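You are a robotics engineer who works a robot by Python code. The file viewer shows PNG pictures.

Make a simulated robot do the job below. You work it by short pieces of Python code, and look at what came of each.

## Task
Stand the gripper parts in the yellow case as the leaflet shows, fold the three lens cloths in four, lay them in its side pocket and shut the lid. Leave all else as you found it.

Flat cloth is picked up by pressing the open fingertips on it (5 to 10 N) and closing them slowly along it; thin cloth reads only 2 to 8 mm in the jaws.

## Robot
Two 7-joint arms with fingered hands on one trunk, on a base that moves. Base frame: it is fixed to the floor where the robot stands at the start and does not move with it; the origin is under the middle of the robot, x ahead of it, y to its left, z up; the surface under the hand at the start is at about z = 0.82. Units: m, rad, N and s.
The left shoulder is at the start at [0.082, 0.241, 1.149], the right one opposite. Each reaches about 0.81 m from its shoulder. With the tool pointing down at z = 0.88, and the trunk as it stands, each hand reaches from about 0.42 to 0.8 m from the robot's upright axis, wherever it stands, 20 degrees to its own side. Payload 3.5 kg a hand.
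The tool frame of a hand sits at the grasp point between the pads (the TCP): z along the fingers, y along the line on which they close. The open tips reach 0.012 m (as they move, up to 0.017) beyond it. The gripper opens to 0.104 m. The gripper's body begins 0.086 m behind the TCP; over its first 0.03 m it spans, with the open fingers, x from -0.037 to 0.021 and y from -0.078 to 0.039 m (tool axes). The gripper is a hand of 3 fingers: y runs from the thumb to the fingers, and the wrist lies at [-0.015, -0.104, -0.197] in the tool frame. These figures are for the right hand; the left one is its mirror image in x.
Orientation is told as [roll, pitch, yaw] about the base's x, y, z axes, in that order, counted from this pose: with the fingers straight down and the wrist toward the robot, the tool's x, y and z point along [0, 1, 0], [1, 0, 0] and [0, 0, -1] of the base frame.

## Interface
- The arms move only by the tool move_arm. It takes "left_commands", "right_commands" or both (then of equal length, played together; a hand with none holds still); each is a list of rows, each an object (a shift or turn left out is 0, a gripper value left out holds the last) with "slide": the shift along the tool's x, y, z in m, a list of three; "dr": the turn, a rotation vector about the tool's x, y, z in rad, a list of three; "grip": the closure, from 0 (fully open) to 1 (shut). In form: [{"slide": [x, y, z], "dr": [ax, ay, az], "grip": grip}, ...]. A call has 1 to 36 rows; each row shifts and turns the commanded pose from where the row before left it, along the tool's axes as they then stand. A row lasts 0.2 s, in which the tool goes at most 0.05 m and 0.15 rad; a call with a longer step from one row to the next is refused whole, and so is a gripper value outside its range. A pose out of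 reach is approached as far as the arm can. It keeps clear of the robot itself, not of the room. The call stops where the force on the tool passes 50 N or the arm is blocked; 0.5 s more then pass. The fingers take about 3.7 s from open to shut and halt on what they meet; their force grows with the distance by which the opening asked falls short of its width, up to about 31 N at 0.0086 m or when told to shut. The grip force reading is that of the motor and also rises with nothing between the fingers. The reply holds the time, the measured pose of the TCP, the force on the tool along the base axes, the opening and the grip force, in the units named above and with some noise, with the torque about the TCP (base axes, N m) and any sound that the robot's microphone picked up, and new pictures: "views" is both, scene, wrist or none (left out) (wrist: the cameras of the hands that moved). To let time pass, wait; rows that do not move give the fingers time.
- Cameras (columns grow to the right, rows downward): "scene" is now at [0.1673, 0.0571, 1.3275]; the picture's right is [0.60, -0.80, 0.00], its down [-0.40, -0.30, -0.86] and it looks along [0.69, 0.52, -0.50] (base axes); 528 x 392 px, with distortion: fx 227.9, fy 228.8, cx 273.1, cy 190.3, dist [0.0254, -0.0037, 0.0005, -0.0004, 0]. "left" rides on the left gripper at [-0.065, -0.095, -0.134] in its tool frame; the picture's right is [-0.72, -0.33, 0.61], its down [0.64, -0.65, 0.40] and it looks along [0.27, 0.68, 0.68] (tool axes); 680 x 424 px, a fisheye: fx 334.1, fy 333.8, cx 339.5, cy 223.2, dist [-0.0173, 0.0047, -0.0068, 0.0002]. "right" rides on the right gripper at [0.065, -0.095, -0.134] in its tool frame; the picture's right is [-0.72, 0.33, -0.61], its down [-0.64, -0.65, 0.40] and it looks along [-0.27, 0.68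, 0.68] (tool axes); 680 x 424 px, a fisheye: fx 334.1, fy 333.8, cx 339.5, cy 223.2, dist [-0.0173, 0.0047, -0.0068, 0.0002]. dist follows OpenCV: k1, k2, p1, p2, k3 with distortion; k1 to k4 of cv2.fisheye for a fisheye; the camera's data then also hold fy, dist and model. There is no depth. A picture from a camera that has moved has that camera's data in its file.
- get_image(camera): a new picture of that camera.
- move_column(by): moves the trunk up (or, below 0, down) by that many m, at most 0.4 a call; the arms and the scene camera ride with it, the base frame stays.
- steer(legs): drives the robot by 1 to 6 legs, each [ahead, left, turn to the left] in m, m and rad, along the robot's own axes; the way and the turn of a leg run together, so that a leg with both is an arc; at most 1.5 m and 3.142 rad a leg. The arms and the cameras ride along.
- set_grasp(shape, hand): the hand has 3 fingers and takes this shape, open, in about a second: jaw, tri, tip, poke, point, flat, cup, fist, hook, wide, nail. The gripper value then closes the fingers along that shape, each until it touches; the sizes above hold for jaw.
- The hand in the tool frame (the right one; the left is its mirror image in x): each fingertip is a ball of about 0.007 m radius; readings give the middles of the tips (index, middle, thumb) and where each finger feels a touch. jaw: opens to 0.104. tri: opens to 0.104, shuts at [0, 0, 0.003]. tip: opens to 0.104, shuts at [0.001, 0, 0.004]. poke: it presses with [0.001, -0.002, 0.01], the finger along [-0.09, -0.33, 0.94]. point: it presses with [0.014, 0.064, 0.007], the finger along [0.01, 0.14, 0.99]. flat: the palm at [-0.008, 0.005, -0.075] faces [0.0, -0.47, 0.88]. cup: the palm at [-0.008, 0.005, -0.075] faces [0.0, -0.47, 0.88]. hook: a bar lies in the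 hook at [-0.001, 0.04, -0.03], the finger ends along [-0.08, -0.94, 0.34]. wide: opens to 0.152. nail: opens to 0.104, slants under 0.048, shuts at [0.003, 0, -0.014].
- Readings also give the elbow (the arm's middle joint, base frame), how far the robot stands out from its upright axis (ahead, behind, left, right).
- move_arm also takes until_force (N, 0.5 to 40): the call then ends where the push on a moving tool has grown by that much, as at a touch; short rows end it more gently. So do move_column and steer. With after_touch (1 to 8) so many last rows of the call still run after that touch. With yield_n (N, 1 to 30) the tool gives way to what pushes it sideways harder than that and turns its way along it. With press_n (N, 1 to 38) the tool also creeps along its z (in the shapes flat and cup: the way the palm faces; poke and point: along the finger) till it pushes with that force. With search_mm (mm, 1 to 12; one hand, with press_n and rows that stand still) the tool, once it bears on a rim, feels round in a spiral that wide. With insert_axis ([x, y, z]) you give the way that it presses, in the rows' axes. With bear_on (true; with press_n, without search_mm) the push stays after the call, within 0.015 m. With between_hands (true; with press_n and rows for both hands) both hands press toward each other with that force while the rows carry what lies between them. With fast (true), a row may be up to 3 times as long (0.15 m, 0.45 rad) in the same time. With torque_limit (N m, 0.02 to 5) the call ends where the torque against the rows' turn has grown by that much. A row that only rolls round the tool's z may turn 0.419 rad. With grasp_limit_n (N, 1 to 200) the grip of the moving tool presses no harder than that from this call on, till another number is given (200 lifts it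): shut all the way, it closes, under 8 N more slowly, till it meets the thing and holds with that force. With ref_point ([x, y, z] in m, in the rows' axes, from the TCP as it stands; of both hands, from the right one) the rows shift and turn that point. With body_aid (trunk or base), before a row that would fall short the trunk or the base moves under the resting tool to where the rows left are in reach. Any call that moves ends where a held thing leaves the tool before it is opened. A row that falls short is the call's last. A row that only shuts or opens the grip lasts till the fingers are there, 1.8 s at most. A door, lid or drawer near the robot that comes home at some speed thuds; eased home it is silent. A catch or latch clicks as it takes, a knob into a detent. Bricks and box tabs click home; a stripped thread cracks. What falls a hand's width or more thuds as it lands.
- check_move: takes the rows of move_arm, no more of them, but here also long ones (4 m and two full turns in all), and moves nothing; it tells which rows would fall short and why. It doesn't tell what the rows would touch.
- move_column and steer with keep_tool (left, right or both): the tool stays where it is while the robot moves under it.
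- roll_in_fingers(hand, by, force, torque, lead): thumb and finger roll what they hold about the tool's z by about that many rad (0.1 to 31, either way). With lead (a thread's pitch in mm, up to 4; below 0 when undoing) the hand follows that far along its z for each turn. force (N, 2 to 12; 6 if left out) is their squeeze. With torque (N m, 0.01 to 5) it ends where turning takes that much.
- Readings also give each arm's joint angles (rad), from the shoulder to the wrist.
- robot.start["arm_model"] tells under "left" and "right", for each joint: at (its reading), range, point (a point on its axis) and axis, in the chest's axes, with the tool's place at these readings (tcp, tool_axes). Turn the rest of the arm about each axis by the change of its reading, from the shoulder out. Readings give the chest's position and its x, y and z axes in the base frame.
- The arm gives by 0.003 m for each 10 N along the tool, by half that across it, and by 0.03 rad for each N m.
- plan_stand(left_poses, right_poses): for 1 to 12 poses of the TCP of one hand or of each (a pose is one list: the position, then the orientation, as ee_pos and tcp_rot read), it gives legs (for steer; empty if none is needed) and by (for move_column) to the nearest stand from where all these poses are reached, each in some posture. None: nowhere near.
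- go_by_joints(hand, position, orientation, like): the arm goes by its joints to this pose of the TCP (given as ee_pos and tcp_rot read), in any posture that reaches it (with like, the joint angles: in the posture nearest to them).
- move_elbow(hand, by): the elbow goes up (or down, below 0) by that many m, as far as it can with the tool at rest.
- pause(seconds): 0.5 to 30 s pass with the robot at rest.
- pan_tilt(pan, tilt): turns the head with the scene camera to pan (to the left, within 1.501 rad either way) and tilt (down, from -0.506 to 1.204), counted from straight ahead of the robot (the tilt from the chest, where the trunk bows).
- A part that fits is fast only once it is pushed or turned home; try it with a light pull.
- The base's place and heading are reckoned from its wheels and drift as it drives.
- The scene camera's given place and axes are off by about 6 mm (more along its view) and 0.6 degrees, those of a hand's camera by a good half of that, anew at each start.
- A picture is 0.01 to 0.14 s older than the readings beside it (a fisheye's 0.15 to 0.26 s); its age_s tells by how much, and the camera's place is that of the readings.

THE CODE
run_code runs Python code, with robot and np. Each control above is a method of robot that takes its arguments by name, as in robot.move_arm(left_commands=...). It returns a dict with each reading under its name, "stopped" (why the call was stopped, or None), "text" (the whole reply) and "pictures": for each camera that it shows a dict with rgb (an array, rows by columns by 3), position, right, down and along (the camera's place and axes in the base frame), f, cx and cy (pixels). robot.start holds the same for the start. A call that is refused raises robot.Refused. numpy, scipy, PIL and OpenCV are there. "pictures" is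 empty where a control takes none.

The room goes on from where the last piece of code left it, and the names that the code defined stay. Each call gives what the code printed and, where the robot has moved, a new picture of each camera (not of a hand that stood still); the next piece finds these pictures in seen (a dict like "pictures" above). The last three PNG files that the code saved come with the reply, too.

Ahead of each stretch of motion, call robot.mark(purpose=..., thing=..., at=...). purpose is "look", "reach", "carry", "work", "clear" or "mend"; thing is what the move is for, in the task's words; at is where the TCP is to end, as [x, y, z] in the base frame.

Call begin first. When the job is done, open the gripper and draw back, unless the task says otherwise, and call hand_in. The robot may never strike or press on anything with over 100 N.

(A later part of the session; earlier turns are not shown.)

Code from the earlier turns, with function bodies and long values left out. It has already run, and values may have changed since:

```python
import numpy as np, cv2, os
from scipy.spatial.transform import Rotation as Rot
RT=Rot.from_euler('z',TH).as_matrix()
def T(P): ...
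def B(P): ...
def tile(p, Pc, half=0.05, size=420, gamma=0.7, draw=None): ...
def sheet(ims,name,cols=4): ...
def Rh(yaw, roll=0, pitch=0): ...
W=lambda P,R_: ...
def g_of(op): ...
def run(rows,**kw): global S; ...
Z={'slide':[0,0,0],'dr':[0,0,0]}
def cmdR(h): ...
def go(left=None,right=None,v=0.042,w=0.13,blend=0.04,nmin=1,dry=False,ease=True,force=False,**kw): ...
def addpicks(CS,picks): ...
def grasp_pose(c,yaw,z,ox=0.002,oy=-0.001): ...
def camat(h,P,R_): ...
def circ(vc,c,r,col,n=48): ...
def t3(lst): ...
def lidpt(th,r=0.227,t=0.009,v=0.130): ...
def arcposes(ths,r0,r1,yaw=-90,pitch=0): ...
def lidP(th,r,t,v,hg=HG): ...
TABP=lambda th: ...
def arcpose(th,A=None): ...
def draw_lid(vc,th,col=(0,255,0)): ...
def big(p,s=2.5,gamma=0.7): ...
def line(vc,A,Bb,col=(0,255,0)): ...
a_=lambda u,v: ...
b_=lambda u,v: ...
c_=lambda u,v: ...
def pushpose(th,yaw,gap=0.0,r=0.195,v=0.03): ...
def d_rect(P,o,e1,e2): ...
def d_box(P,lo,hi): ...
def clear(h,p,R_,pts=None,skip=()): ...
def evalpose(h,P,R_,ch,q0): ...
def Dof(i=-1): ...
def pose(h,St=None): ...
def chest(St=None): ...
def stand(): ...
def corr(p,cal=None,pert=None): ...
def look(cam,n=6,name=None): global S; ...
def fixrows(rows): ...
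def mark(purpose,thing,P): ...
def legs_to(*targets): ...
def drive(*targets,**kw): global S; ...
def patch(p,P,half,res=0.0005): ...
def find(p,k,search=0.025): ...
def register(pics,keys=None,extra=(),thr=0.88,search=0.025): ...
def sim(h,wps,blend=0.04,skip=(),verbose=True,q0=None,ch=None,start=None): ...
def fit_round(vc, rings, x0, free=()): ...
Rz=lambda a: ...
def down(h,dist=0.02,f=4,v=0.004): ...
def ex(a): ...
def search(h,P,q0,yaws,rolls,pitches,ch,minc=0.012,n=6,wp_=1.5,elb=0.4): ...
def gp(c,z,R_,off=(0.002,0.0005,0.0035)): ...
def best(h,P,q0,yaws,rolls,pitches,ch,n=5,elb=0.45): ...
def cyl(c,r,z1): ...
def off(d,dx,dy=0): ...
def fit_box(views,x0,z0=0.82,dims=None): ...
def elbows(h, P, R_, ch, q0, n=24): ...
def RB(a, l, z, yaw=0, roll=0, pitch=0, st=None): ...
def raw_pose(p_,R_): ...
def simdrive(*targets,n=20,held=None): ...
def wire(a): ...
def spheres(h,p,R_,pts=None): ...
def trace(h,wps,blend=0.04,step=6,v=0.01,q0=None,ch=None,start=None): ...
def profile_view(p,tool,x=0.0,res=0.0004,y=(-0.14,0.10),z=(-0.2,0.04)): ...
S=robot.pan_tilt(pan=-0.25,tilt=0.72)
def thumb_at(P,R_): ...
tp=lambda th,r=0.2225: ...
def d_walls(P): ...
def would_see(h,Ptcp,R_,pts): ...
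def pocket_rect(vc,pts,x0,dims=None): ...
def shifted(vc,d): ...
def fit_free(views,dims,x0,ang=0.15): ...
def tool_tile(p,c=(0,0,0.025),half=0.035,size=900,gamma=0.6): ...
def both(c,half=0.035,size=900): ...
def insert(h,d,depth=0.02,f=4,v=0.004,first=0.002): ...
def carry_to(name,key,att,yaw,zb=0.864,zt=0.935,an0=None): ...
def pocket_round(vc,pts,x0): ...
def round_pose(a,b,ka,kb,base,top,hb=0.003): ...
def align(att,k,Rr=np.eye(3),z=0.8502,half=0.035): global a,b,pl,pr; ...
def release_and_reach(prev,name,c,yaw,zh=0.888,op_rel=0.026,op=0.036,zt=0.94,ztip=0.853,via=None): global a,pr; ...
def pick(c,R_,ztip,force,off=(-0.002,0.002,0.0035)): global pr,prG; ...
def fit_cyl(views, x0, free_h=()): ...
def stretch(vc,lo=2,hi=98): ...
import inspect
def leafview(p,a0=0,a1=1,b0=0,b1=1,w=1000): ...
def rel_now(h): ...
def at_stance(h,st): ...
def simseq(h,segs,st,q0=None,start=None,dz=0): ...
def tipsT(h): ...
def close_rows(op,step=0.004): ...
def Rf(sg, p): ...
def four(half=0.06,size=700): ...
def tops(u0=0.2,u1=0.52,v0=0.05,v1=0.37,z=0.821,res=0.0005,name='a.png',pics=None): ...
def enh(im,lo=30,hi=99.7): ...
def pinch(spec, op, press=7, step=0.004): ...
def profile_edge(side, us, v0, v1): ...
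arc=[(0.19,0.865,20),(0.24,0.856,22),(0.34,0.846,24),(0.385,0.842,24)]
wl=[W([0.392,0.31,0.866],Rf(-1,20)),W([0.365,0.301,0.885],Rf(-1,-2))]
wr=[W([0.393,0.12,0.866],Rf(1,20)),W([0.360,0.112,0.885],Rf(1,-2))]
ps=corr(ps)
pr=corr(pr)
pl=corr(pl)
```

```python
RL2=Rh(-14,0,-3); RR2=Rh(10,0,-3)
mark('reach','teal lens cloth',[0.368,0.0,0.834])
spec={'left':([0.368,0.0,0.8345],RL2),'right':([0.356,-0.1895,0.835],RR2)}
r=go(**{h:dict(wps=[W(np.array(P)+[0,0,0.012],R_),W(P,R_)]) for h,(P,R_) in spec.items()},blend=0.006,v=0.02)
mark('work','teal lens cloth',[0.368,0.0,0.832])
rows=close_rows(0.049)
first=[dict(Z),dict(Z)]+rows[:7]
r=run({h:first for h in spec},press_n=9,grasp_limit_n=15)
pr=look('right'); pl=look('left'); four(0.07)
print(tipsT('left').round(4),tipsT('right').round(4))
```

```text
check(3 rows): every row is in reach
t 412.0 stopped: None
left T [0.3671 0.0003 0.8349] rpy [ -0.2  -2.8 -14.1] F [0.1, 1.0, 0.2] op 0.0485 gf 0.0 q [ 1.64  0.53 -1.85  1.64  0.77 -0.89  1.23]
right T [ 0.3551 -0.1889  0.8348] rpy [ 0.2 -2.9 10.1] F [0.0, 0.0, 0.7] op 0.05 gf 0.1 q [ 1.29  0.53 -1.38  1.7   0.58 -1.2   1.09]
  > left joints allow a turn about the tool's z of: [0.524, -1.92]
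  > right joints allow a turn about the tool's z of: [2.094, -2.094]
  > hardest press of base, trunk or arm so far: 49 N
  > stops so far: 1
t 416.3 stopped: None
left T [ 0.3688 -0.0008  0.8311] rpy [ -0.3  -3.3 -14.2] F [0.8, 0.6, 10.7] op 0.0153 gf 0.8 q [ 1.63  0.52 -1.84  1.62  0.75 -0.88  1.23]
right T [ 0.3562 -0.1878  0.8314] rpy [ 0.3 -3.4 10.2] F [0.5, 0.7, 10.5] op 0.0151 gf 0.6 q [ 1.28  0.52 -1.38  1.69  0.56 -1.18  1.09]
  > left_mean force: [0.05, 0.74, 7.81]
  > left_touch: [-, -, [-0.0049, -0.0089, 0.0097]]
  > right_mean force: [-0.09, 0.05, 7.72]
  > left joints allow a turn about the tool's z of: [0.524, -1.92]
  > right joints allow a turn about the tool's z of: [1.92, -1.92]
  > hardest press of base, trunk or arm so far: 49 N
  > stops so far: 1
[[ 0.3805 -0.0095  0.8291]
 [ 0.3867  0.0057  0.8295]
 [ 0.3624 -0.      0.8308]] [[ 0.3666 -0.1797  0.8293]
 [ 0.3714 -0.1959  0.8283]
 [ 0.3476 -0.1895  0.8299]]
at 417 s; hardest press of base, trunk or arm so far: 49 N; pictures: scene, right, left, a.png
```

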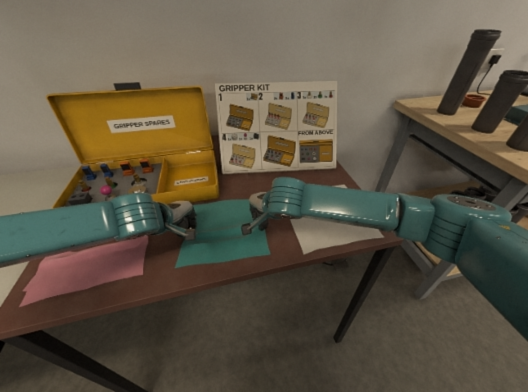

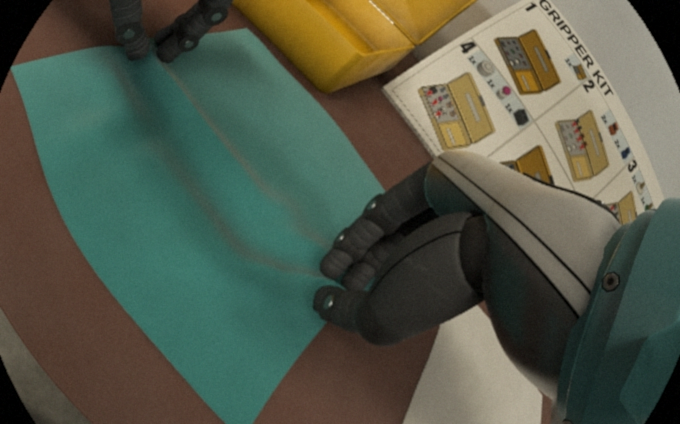

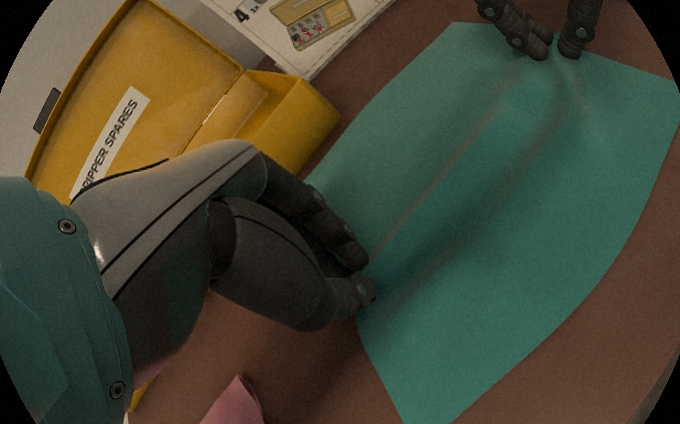

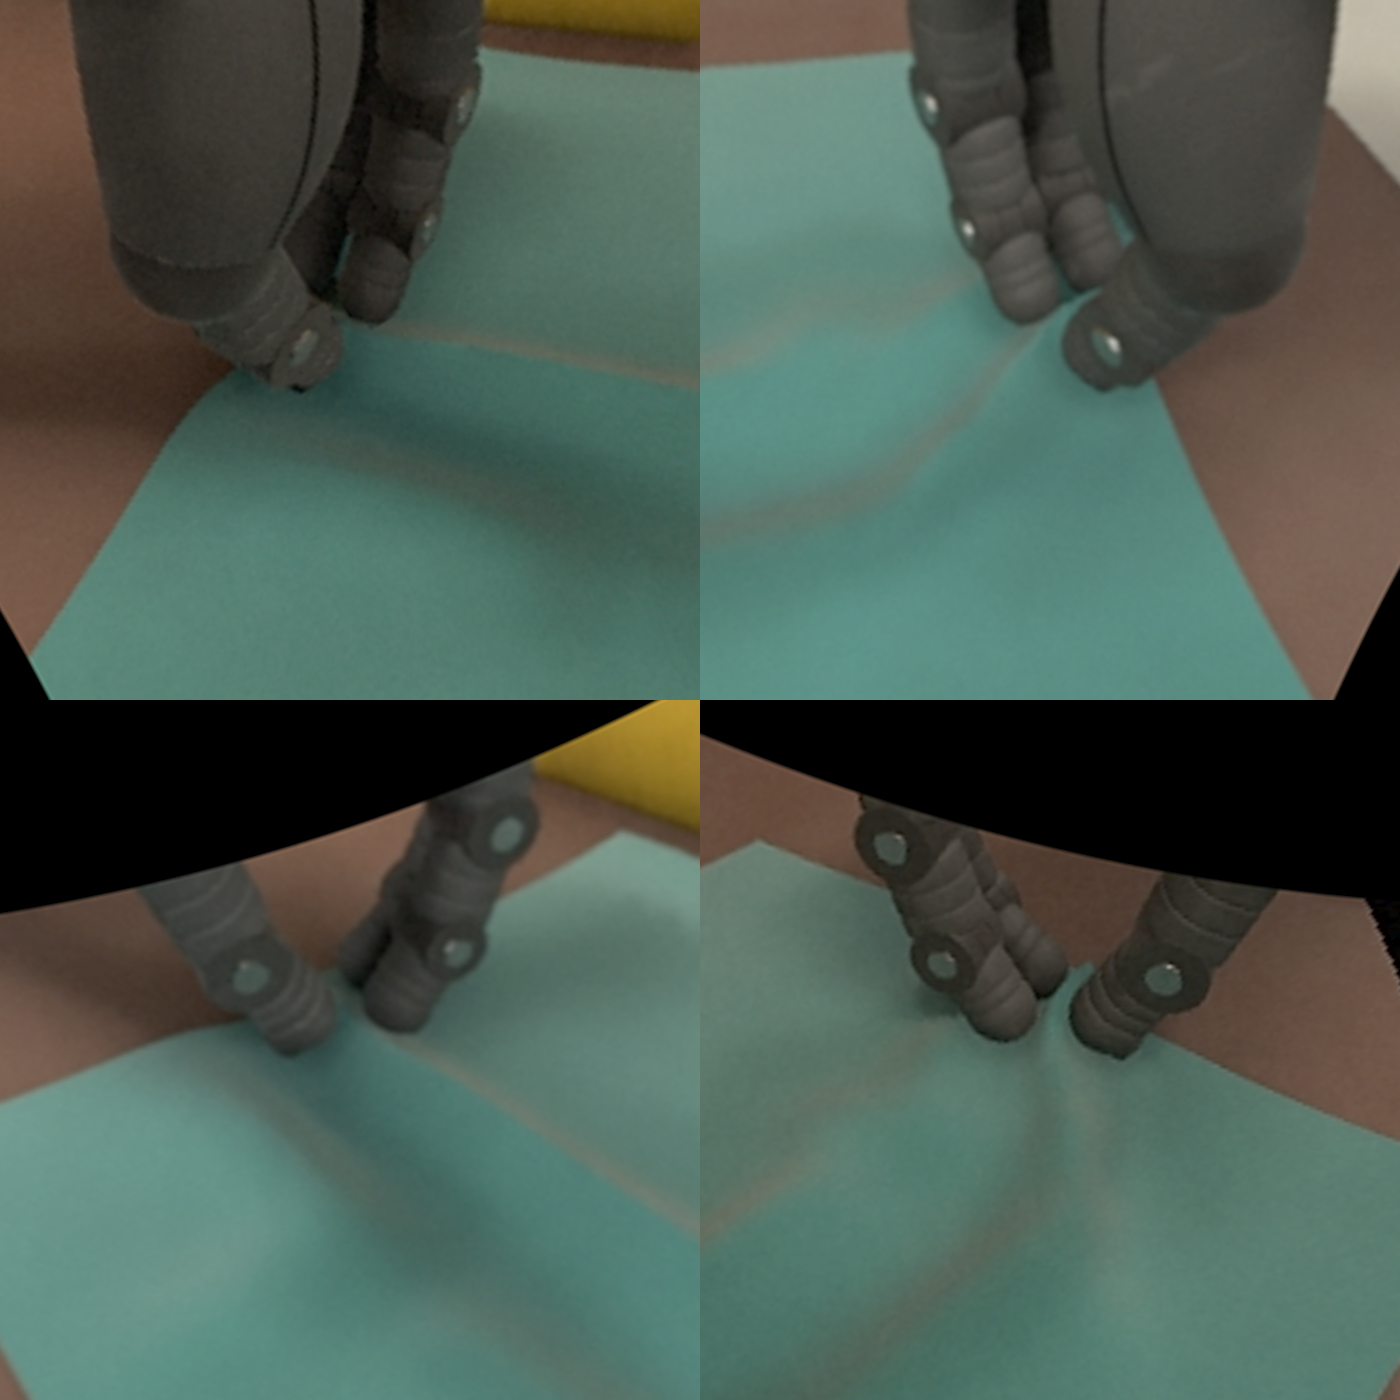

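```python
ps=look('scene')
tops(0.2,0.52,-0.255,0.065,0.821,0.0005,'a.png')
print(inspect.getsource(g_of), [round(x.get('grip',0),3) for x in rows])
```

```text
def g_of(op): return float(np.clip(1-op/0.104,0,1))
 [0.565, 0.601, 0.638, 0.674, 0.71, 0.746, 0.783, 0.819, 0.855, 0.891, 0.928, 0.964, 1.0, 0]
at 417 s; hardest press of base, trunk or arm so far: 49 N; pictures: a.png
```

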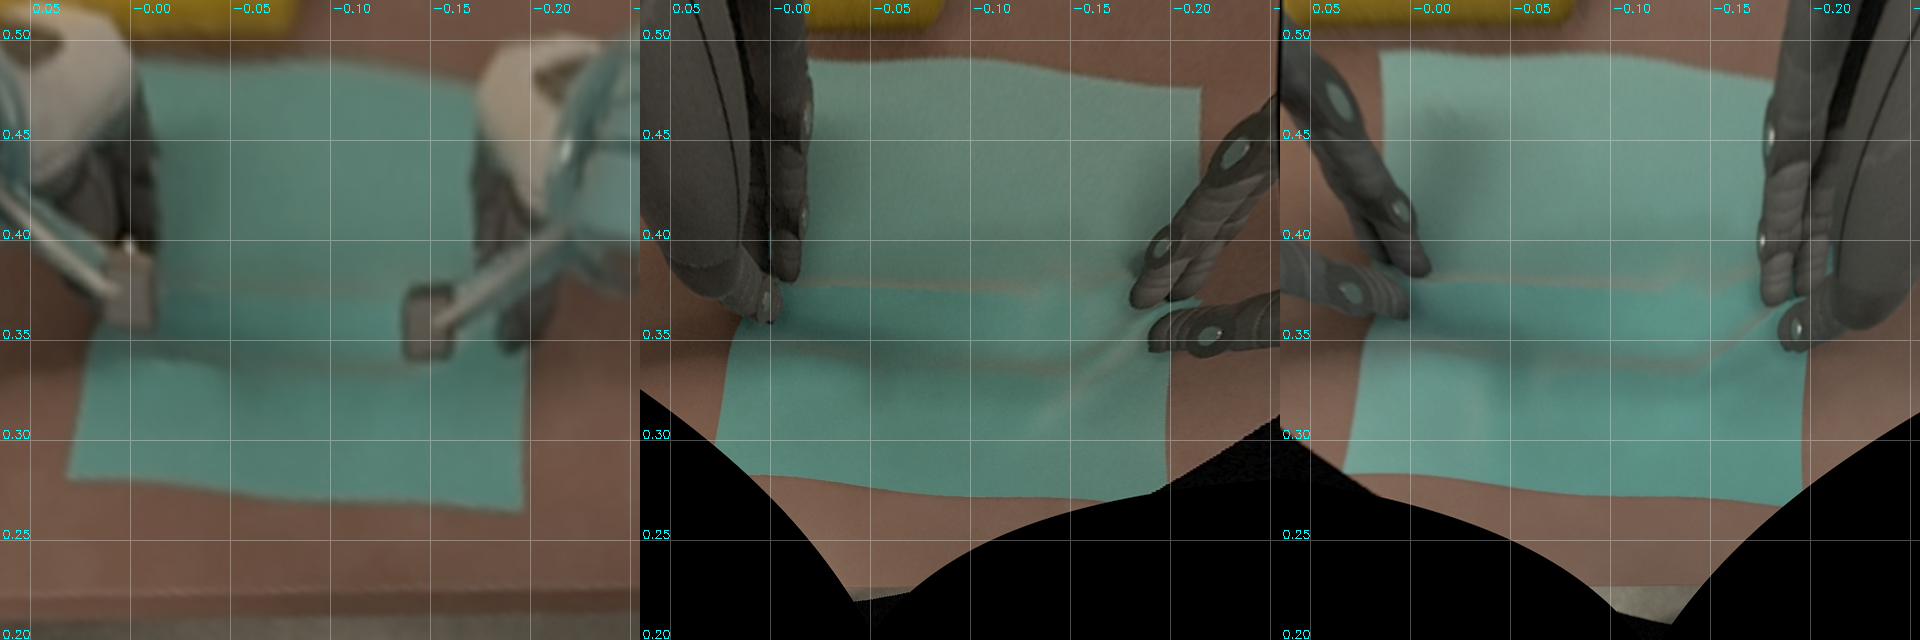

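```python
r=run({h:rows[7:] for h in spec},press_n=7,grasp_limit_n=15)
print(S['left_opening'],S['right_opening'])
def Rg(sg,p,yaw=0): return (RT@Rot.from_euler('y',np.radians(p)).as_matrix()@RT.T)@Rh(12*sg+yaw,0,-1)
wl=[W([0.369,-0.002,0.87],RL2),W([0.362,-0.002,0.915],Rg(-1,0))]; wr=[W([0.357,-0.187,0.87],RR2),W([0.358,-0.187,0.915],Rg(1,0))]
r=go(left=dict(wps=wl),right=dict(wps=wr),blend=0.01,v=0.018)
pr=look('right'); pl=look('left'); four(0.09)
```

```text
t 419.4 stopped: None
left T [ 0.3674 -0.0003  0.8312] rpy [ -0.3  -3.1 -14.2] F [-0.2, 1.3, 7.8] op 0.0065 gf 15.1 q [ 1.63  0.52 -1.84  1.63  0.75 -0.88  1.23]
right T [ 0.3555 -0.1879  0.8314] rpy [ 0.3 -3.2 10.1] F [0.1, -0.1, 7.0] op 0.0084 gf 15.0 q [ 1.28  0.52 -1.38  1.7   0.56 -1.19  1.09]
  > left_mean force: [0.21, 0.66, 7.11]
  > right_mean force: [-0.39, 0.06, 6.77]
  > left joints allow a turn about the tool's z of: [0.524, -1.92]
  > right joints allow a turn about the tool's z of: [1.92, -1.92]
  > hardest press of base, trunk or arm so far: 49 N
  > stops so far: 1
0.0065 0.0084
check(6 rows): every row is in reach
t 421.3 stopped: None
left T [ 0.3624 -0.0011  0.9114] rpy [  0.3  -0.8 -12.2] F [0.1, 0.2, 0.4] op 0.0036 gf 15.1 q [ 1.8   0.54 -1.78  1.71  0.98 -1.04  1.16]
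right T [ 0.3583 -0.1879  0.911 ] rpy [-0.4 -0.8 11.7] F [-0.3, 0.2, 0.1] op 0.0069 gf 14.8 q [ 1.44  0.52 -1.31  1.74  0.78 -1.34  0.99]
  > left joints allow a turn about the tool's z of: [1.92, -2.094]
  > right joints allow a turn about the tool's z of: [2.094, -1.92]
  > hardest press of base, trunk or arm so far: 49 N
  > stops so far: 1
at 423 s; hardest press of base, trunk or arm so far: 49 N; pictures: scene, right, left, a.png
```

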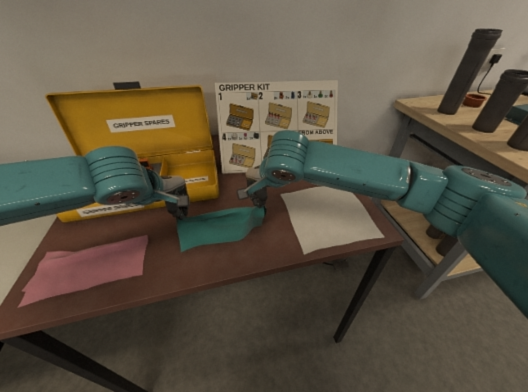

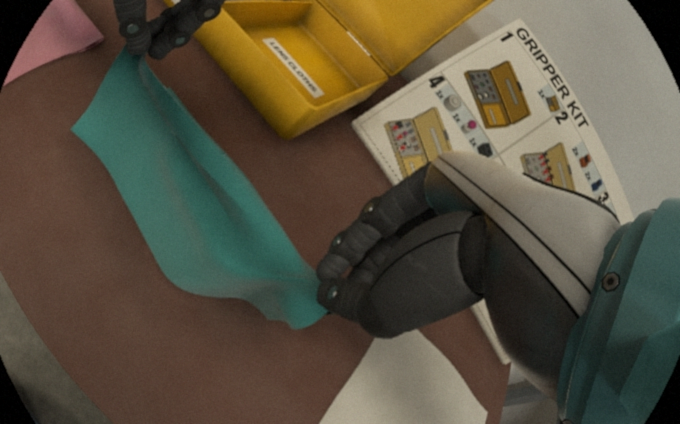

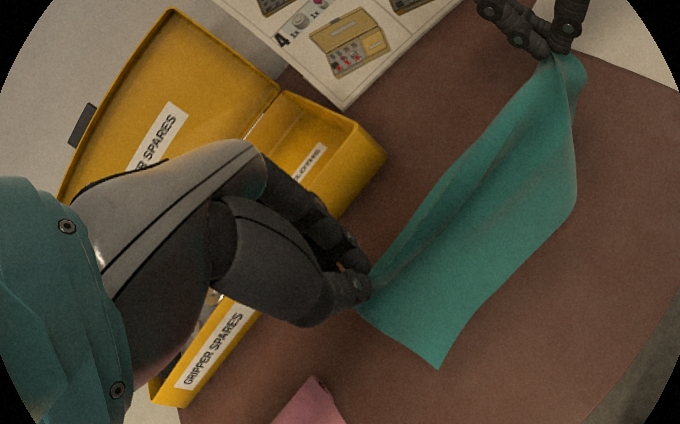

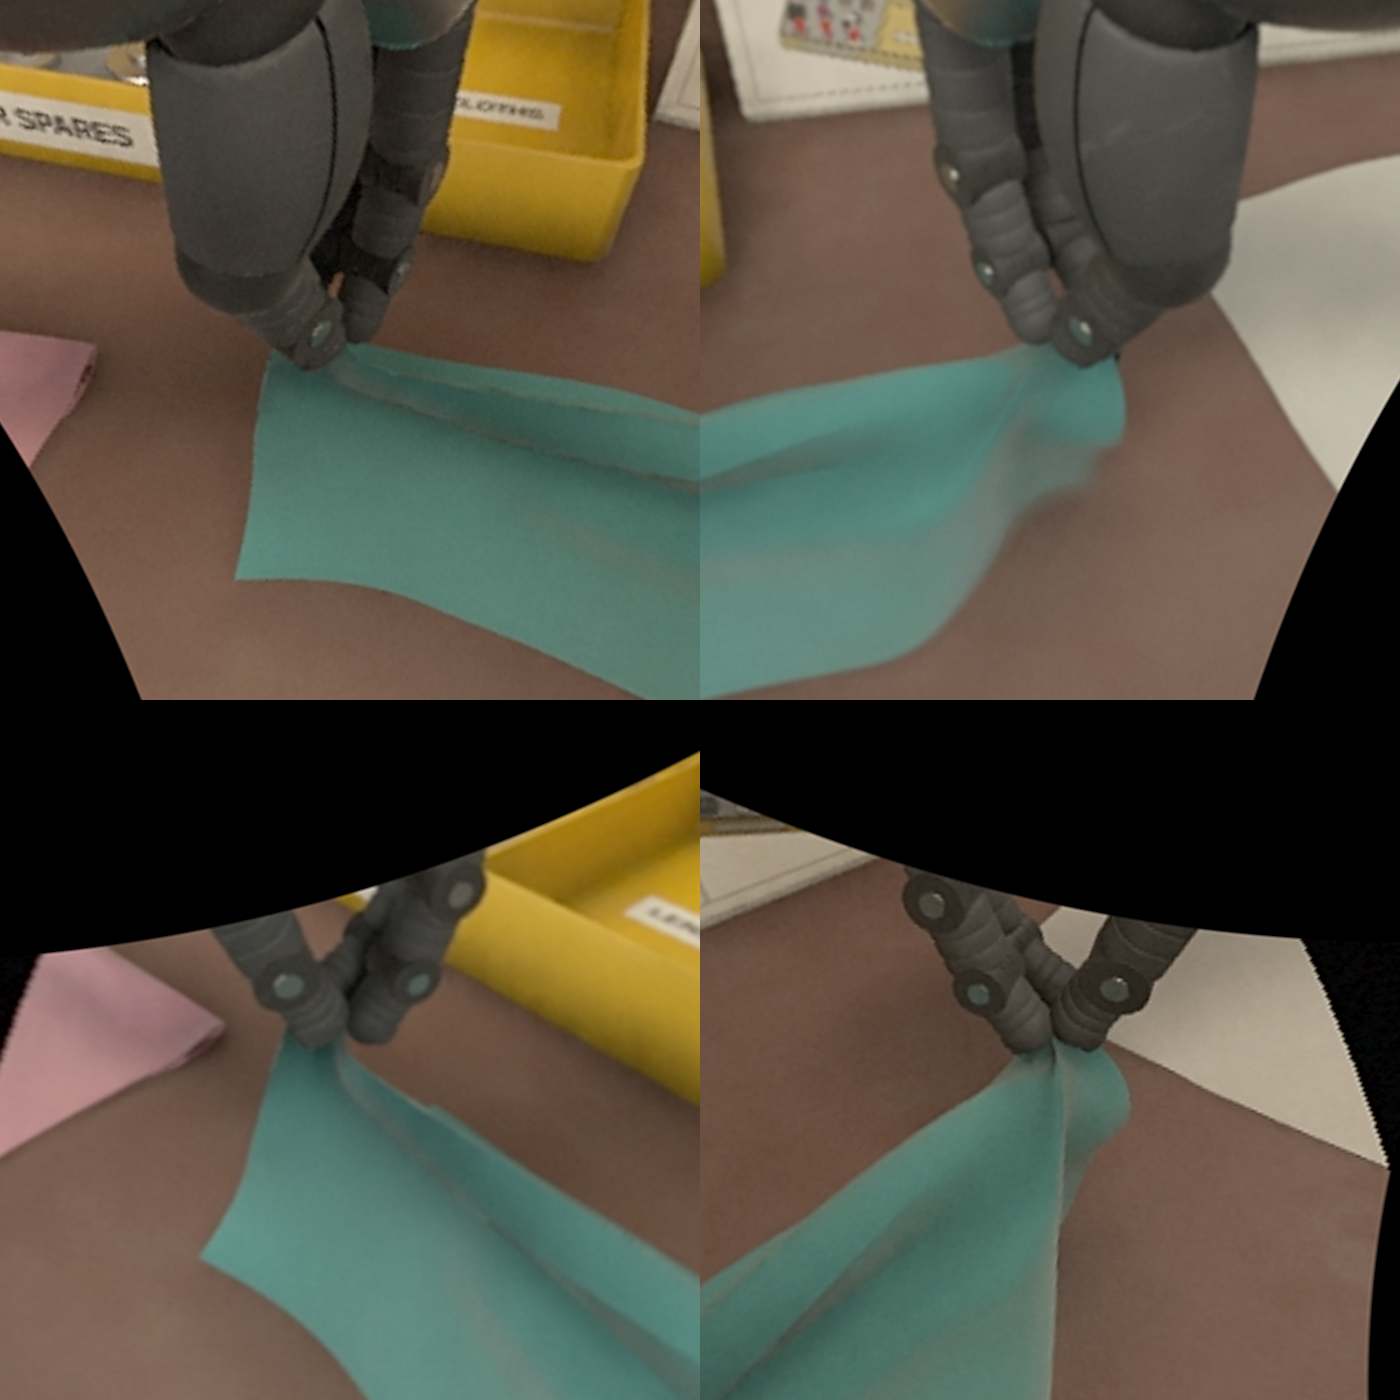

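```python
def pair(arc,vl,vr): return [W([u,vl,z],Rg(-1,p)) for u,z,p in arc],[W([u,vr,z],Rg(1,p)) for u,z,p in arc]
wl,wr=pair([(0.34,0.955,2),(0.25,0.955,10),(0.195,0.93,16),(0.178,0.89,18)],0.0,-0.190)
sim('left',wl,0.02); sim('right',wr,0.02)
mark('work','teal lens cloth',[0.178,0.0,0.89])
r=go(left=dict(wps=wl),right=dict(wps=wr),blend=0.025,v=0.025,w=0.1)
pr=look('right'); pl=look('left'); ps=look('scene')
def hang(vc):
    sheet([tile(pl,B([0.18,vc+0.035,0.84]),0.12,900),tile(pr,B([0.18,vc-0.035,0.84]),0.12,900),tile(ps,B([0.18,vc,0.84]),0.17,900),tile(pl,B([0.18,vc-0.09,0.84]),0.08,900)],'a.png',2)
hang(-0.095)
```

```text
sim err 0.000 mg 0.29 [ 1.8   0.68 -1.8   2.22  1.14 -1.26  1.43] {}
sim err 0.000 mg 0.29 [ 1.34  0.65 -1.3   2.22  1.   -1.62  1.29] {}
check(11 rows): every row is in reach
t 425.4 stopped: None
left T [ 0.1771 -0.0002  0.8901] rpy [ -4.   16.4 -12.3] F [-0.7, -1.1, 0.1] op 0.0036 gf 15.2 q [ 1.79  0.68 -1.79  2.22  1.13 -1.27  1.44]
right T [ 0.1774 -0.1897  0.8901] rpy [ 3.9 16.4 12.6] F [0.3, 1.5, 0.0] op 0.0067 gf 15.5 q [ 1.33  0.65 -1.29  2.22  0.99 -1.62  1.28]
  > left joints allow a turn about the tool's z of: [3.84, -2.443]
  > right joints allow a turn about the tool's z of: [2.443, -3.84]
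  > hardest press of base, trunk or arm so far: 49 N
  > stops so far: 1
at 428 s; hardest press of base, trunk or arm so far: 49 N; pictures: scene, right, left, a.png
```

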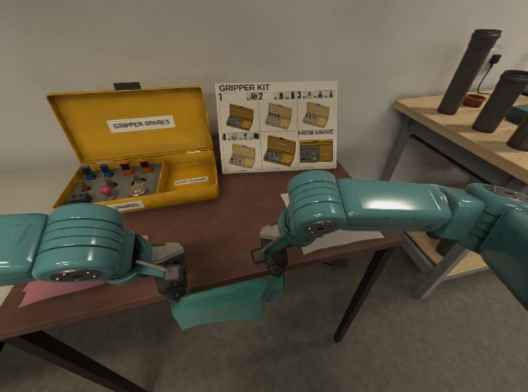

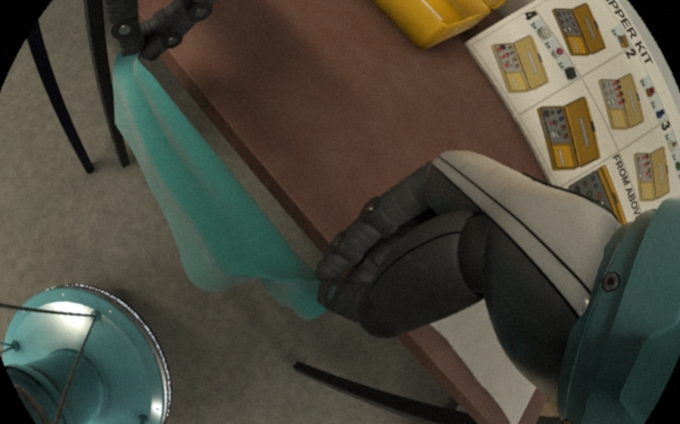

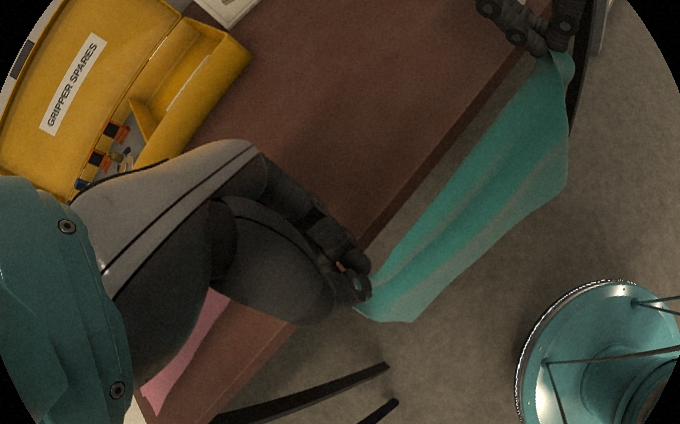

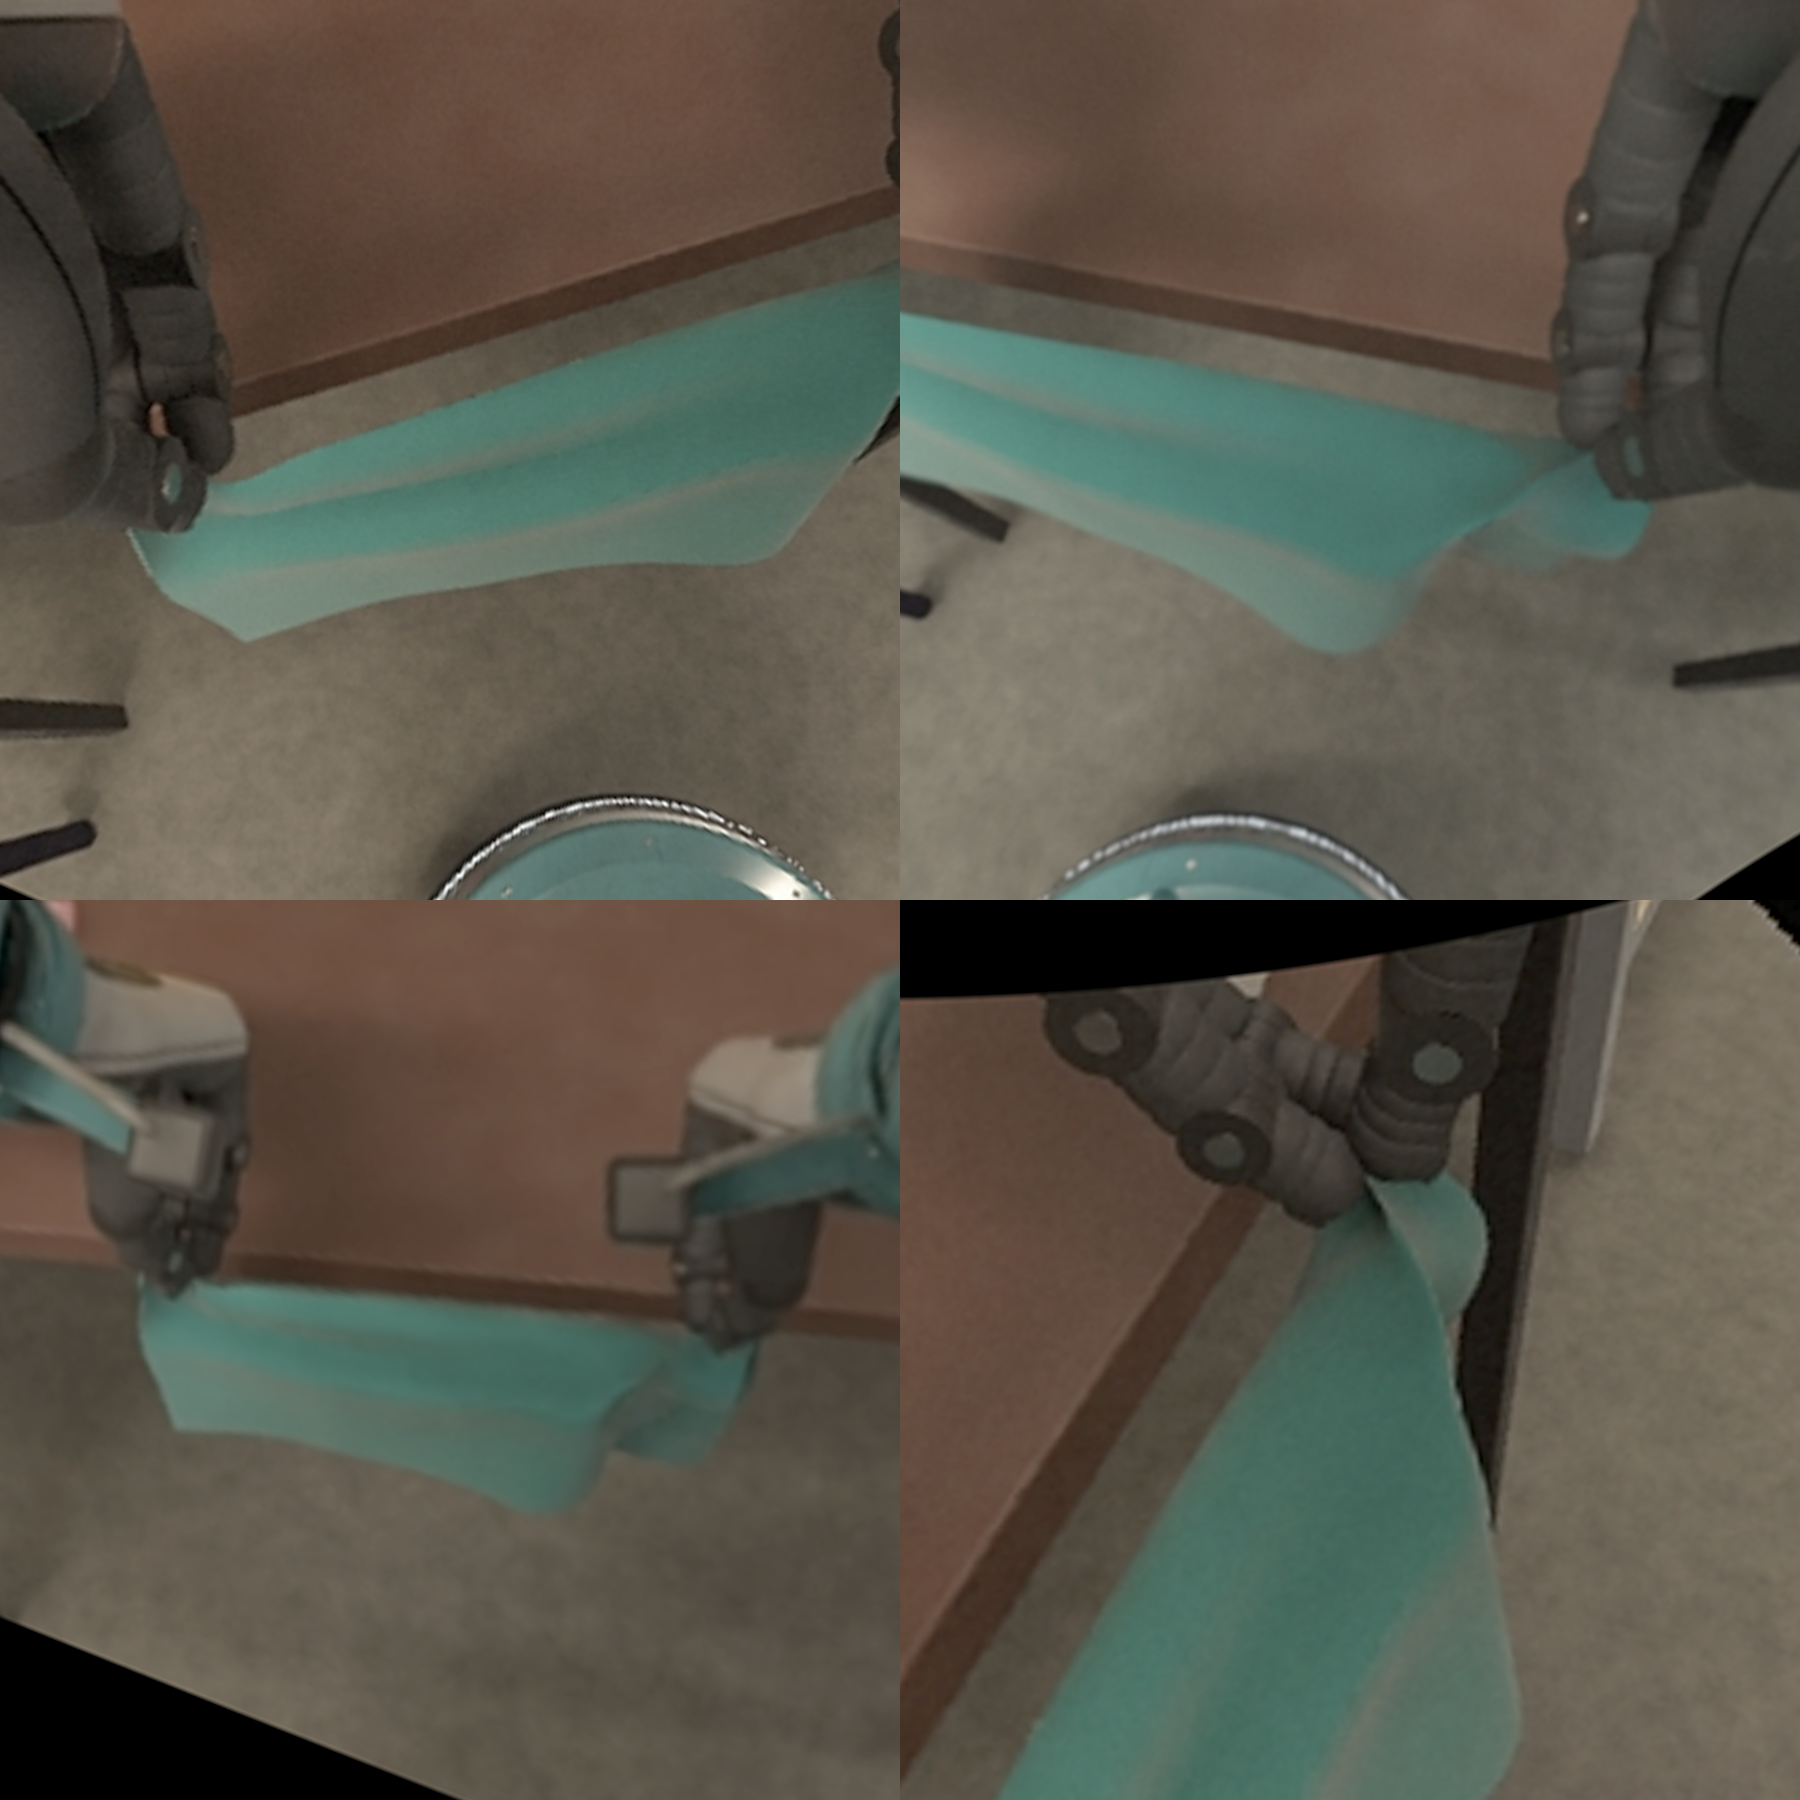

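```python
wl=[W([0.182,0.001,0.872],Rg(-1,20,-5))]; wr=[W([0.182,-0.1915,0.872],Rg(1,20,-26))]
sim('left',wl,0.02); sim('right',wr,0.02)
for h,w_ in(('left',wl),('right',wr)):
    p_,R_=w_[-1]; s=-1 if h=='left' else 1
    print(h,'cam',T(p_+R_@[0.065*s,-0.095,-0.134]).round(3),'wrist',T(p_+R_@[-0.015*s,-0.104,-0.197]).round(3))
r=go(left=dict(wps=wl),right=dict(wps=wr),w=0.1)
pr=look('right'); pl=look('left'); ps=look('scene'); hang(-0.095)
```

```text
sim err 0.000 mg 0.32 [ 1.75  0.7  -1.81  2.16  1.15 -1.17  1.28] {}
sim err 0.000 mg 0.25 [ 1.53  0.5  -1.57  2.1   1.07 -1.74  1.8 ] {}
left cam [ 0.122 -0.033  1.035] wrist [0.156 0.047 1.089]
right cam [ 0.153 -0.105  1.023] wrist [ 0.147 -0.18   1.092]
check(6 rows): every row is in reach
t 429.3 stopped: None
left T [0.1825 0.0009 0.8714] rpy [ -5.9  17.9 -18. ] F [-0.7, -2.5, 0.4] op 0.0036 gf 15.0 q [ 1.75  0.7  -1.81  2.16  1.15 -1.17  1.28]
right T [ 0.182  -0.1909  0.8715] rpy [ -4.9  18.6 -14.6] F [-0.2, 1.8, 0.0] op 0.0067 gf 14.9 q [ 1.46  0.5  -1.48  2.1   1.03 -1.8   1.76]
  > left joints allow a turn about the tool's z of: [3.665, -2.443]
  > right joints allow a turn about the tool's z of: [1.92, -4.189]
  > hardest press of base, trunk or arm so far: 49 N
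  > stops so far: 1
at 430 s; hardest press of base, trunk or arm so far: 49 N; pictures: scene, right, left, a.png
```

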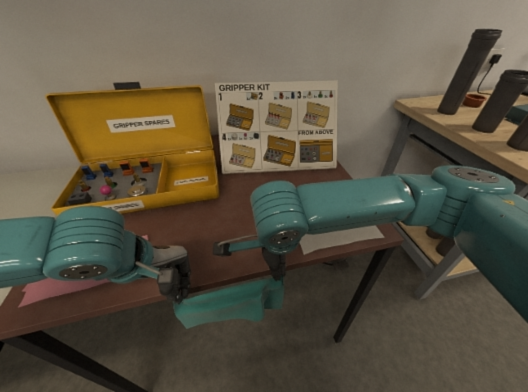

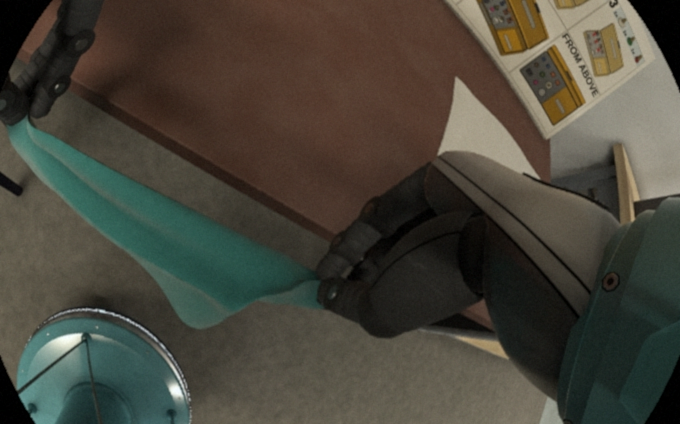

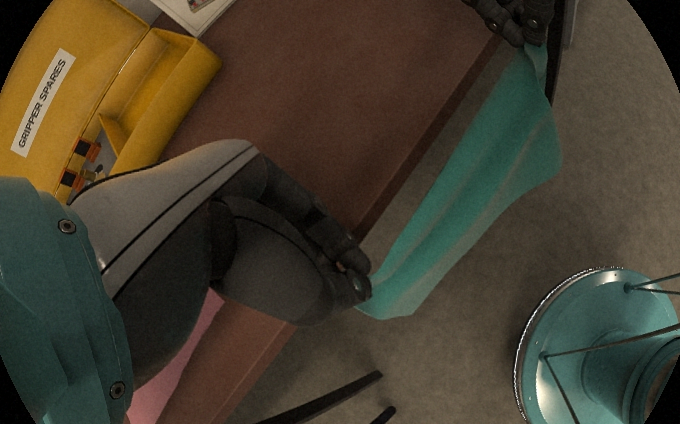

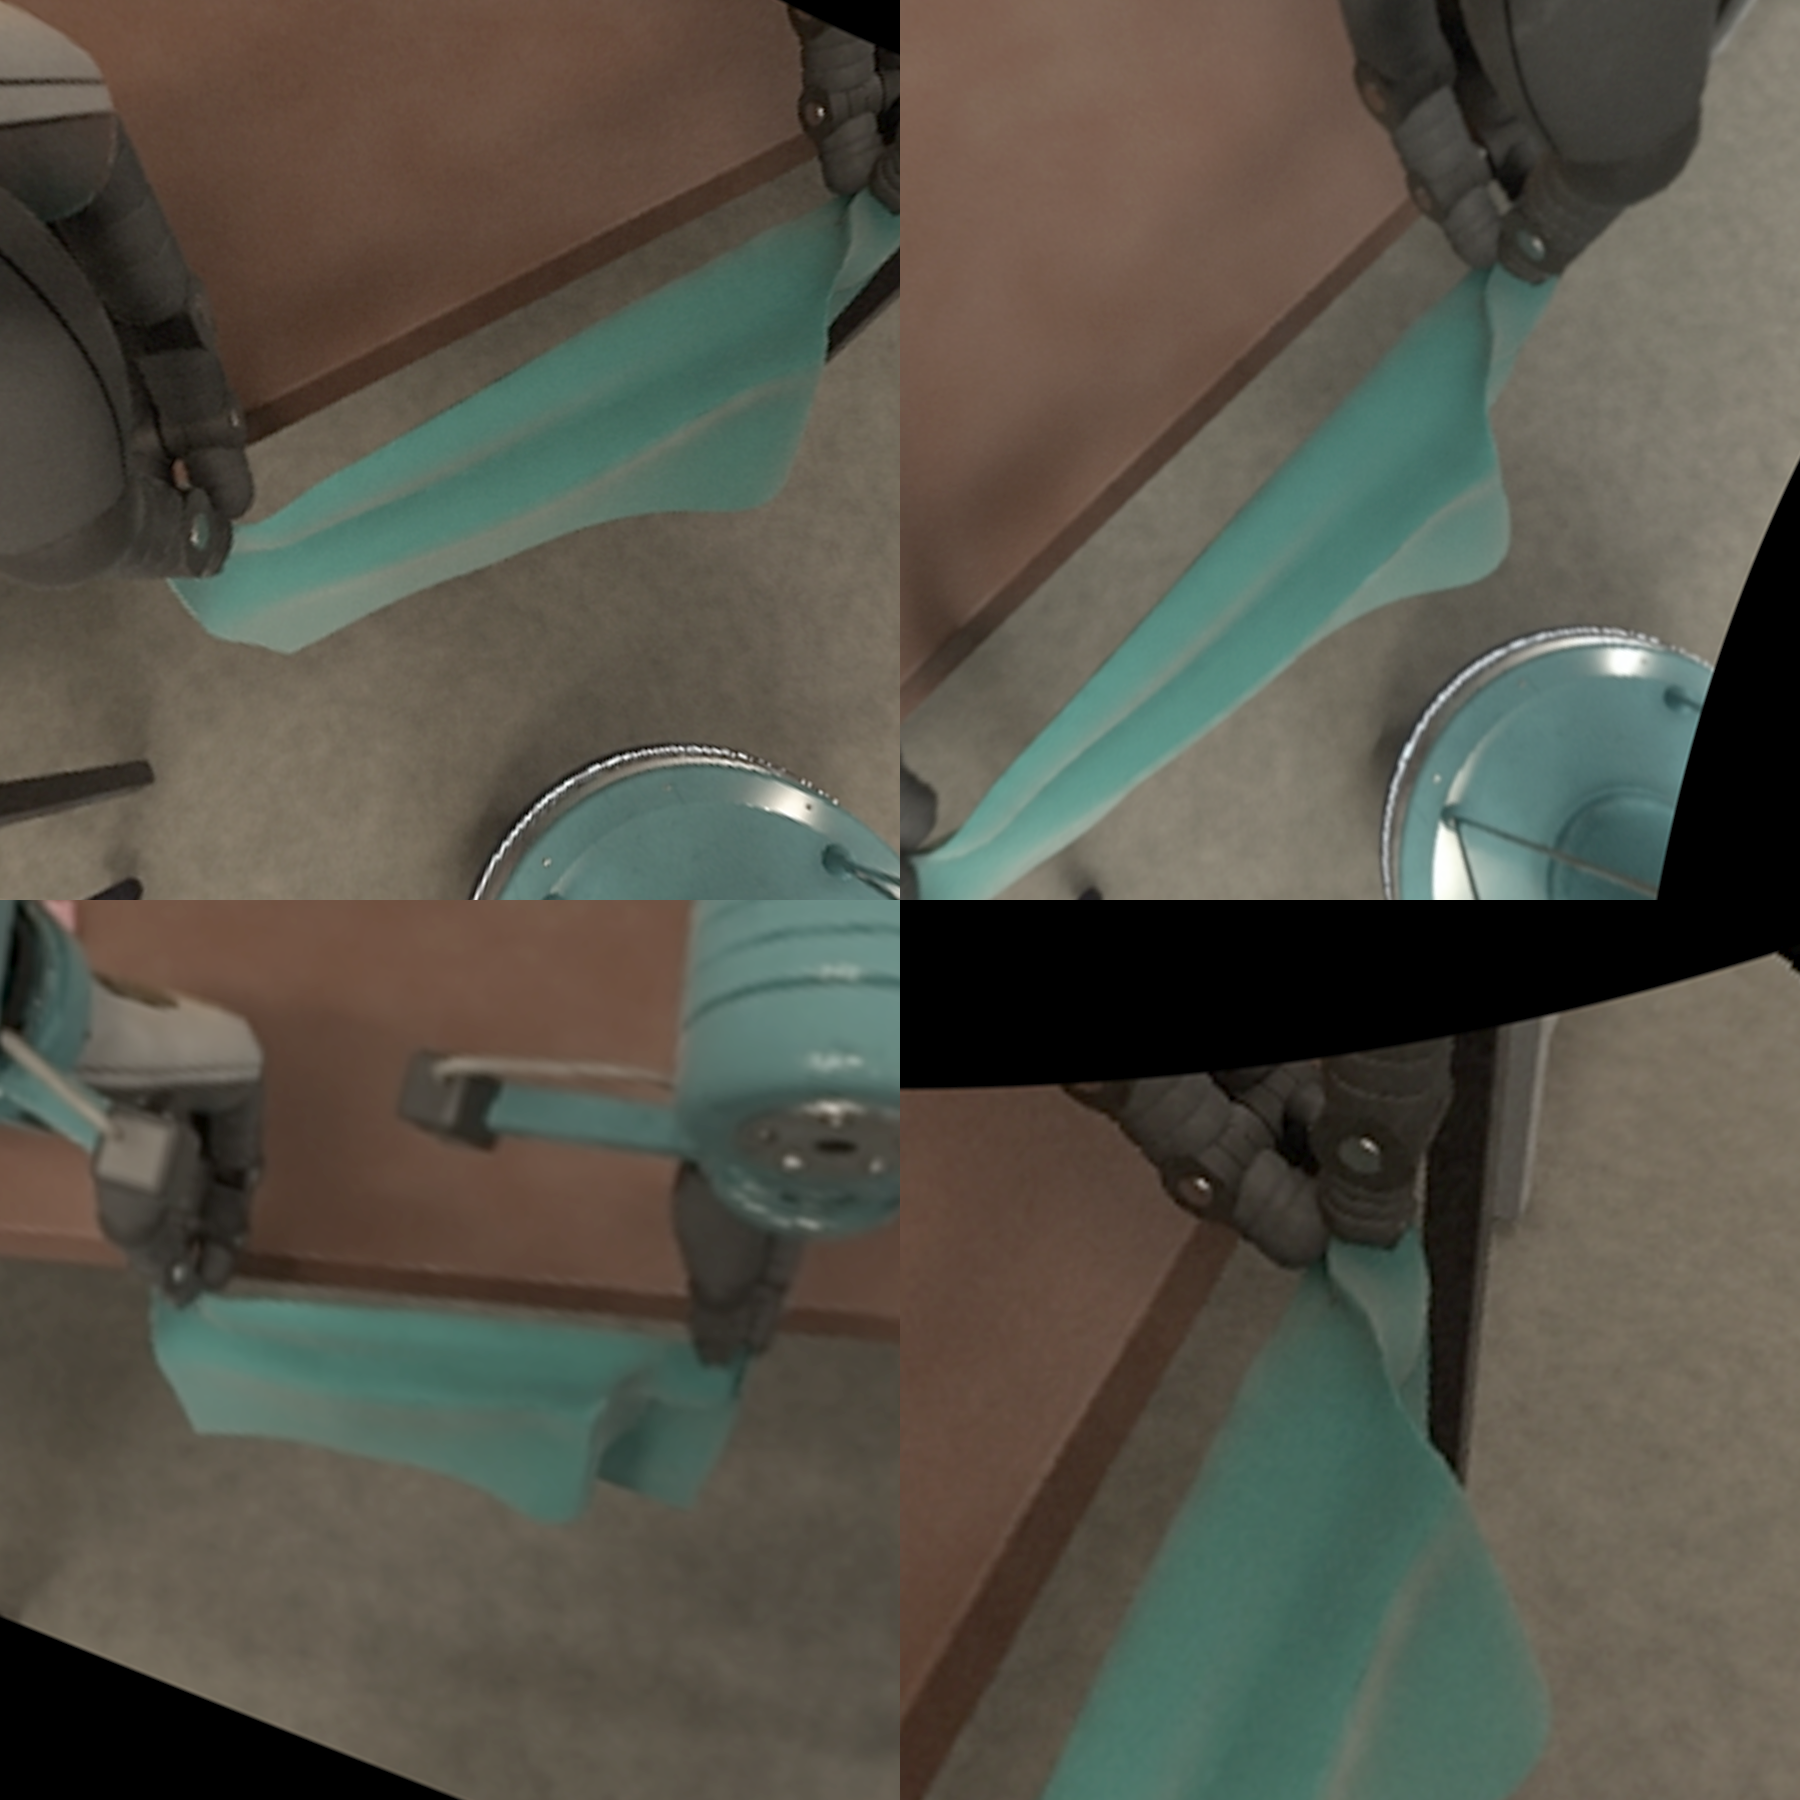

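```python
arc=[(0.24,0.856,22),(0.34,0.846,24),(0.39,0.842,24)]
wl=[W([u,0.001,z],Rg(-1,p,-4)) for u,z,p in arc]; wr=[W([u,-0.1915,z],Rg(1,p,-20)) for u,z,p in arc]
sim('left',wl,0.02); sim('right',wr,0.02)
mark('work','teal lens cloth',[0.39,0.001,0.842])
r=go(left=dict(wps=wl),right=dict(wps=wr),blend=0.02,v=0.02,w=0.1)
pr=look('right'); pl=look('left'); ps=look('scene')
tops(0.2,0.45,-0.25,0.06,0.823,0.0005,'b.png'); four(0.09)
```

```text
sim err 0.000 mg 0.40 [ 1.63  0.27 -1.71  0.94  1.57 -1.09  0.43] {'table': (0.019, 'finger', [0.39, 0.0, 0.84])}
sim err 0.000 mg 0.27 [ 1.54  0.18 -1.49  0.95  1.15 -1.38  0.93] {'table': (0.019, 'finger', [0.39, -0.19, 0.84])}
check(12 rows): every row is in reach
t 432.8 stopped: None
left T [0.3895 0.0013 0.8423] rpy [ -6.6  22.4 -17.4] F [-0.9, -2.7, -0.5] op 0.0036 gf 14.7 q [ 1.62  0.26 -1.69  0.93  1.56 -1.11  0.43]
right T [ 0.3902 -0.1915  0.8422] rpy [-3.6 22.8 -8.9] F [-0.3, 2.1, 0.1] op 0.0067 gf 14.7 q [ 1.51  0.18 -1.43  0.94  1.09 -1.41  0.92]
  > left joints allow a turn about the tool's z of: [0.524, -1.047]
  > right joints allow a turn about the tool's z of: [0.524, -1.047]
  > hardest press of base, trunk or arm so far: 49 N
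  > stops so far: 1
at 433 s; hardest press of base, trunk or arm so far: 49 N; pictures: scene, right, left, b.png, a.png
```

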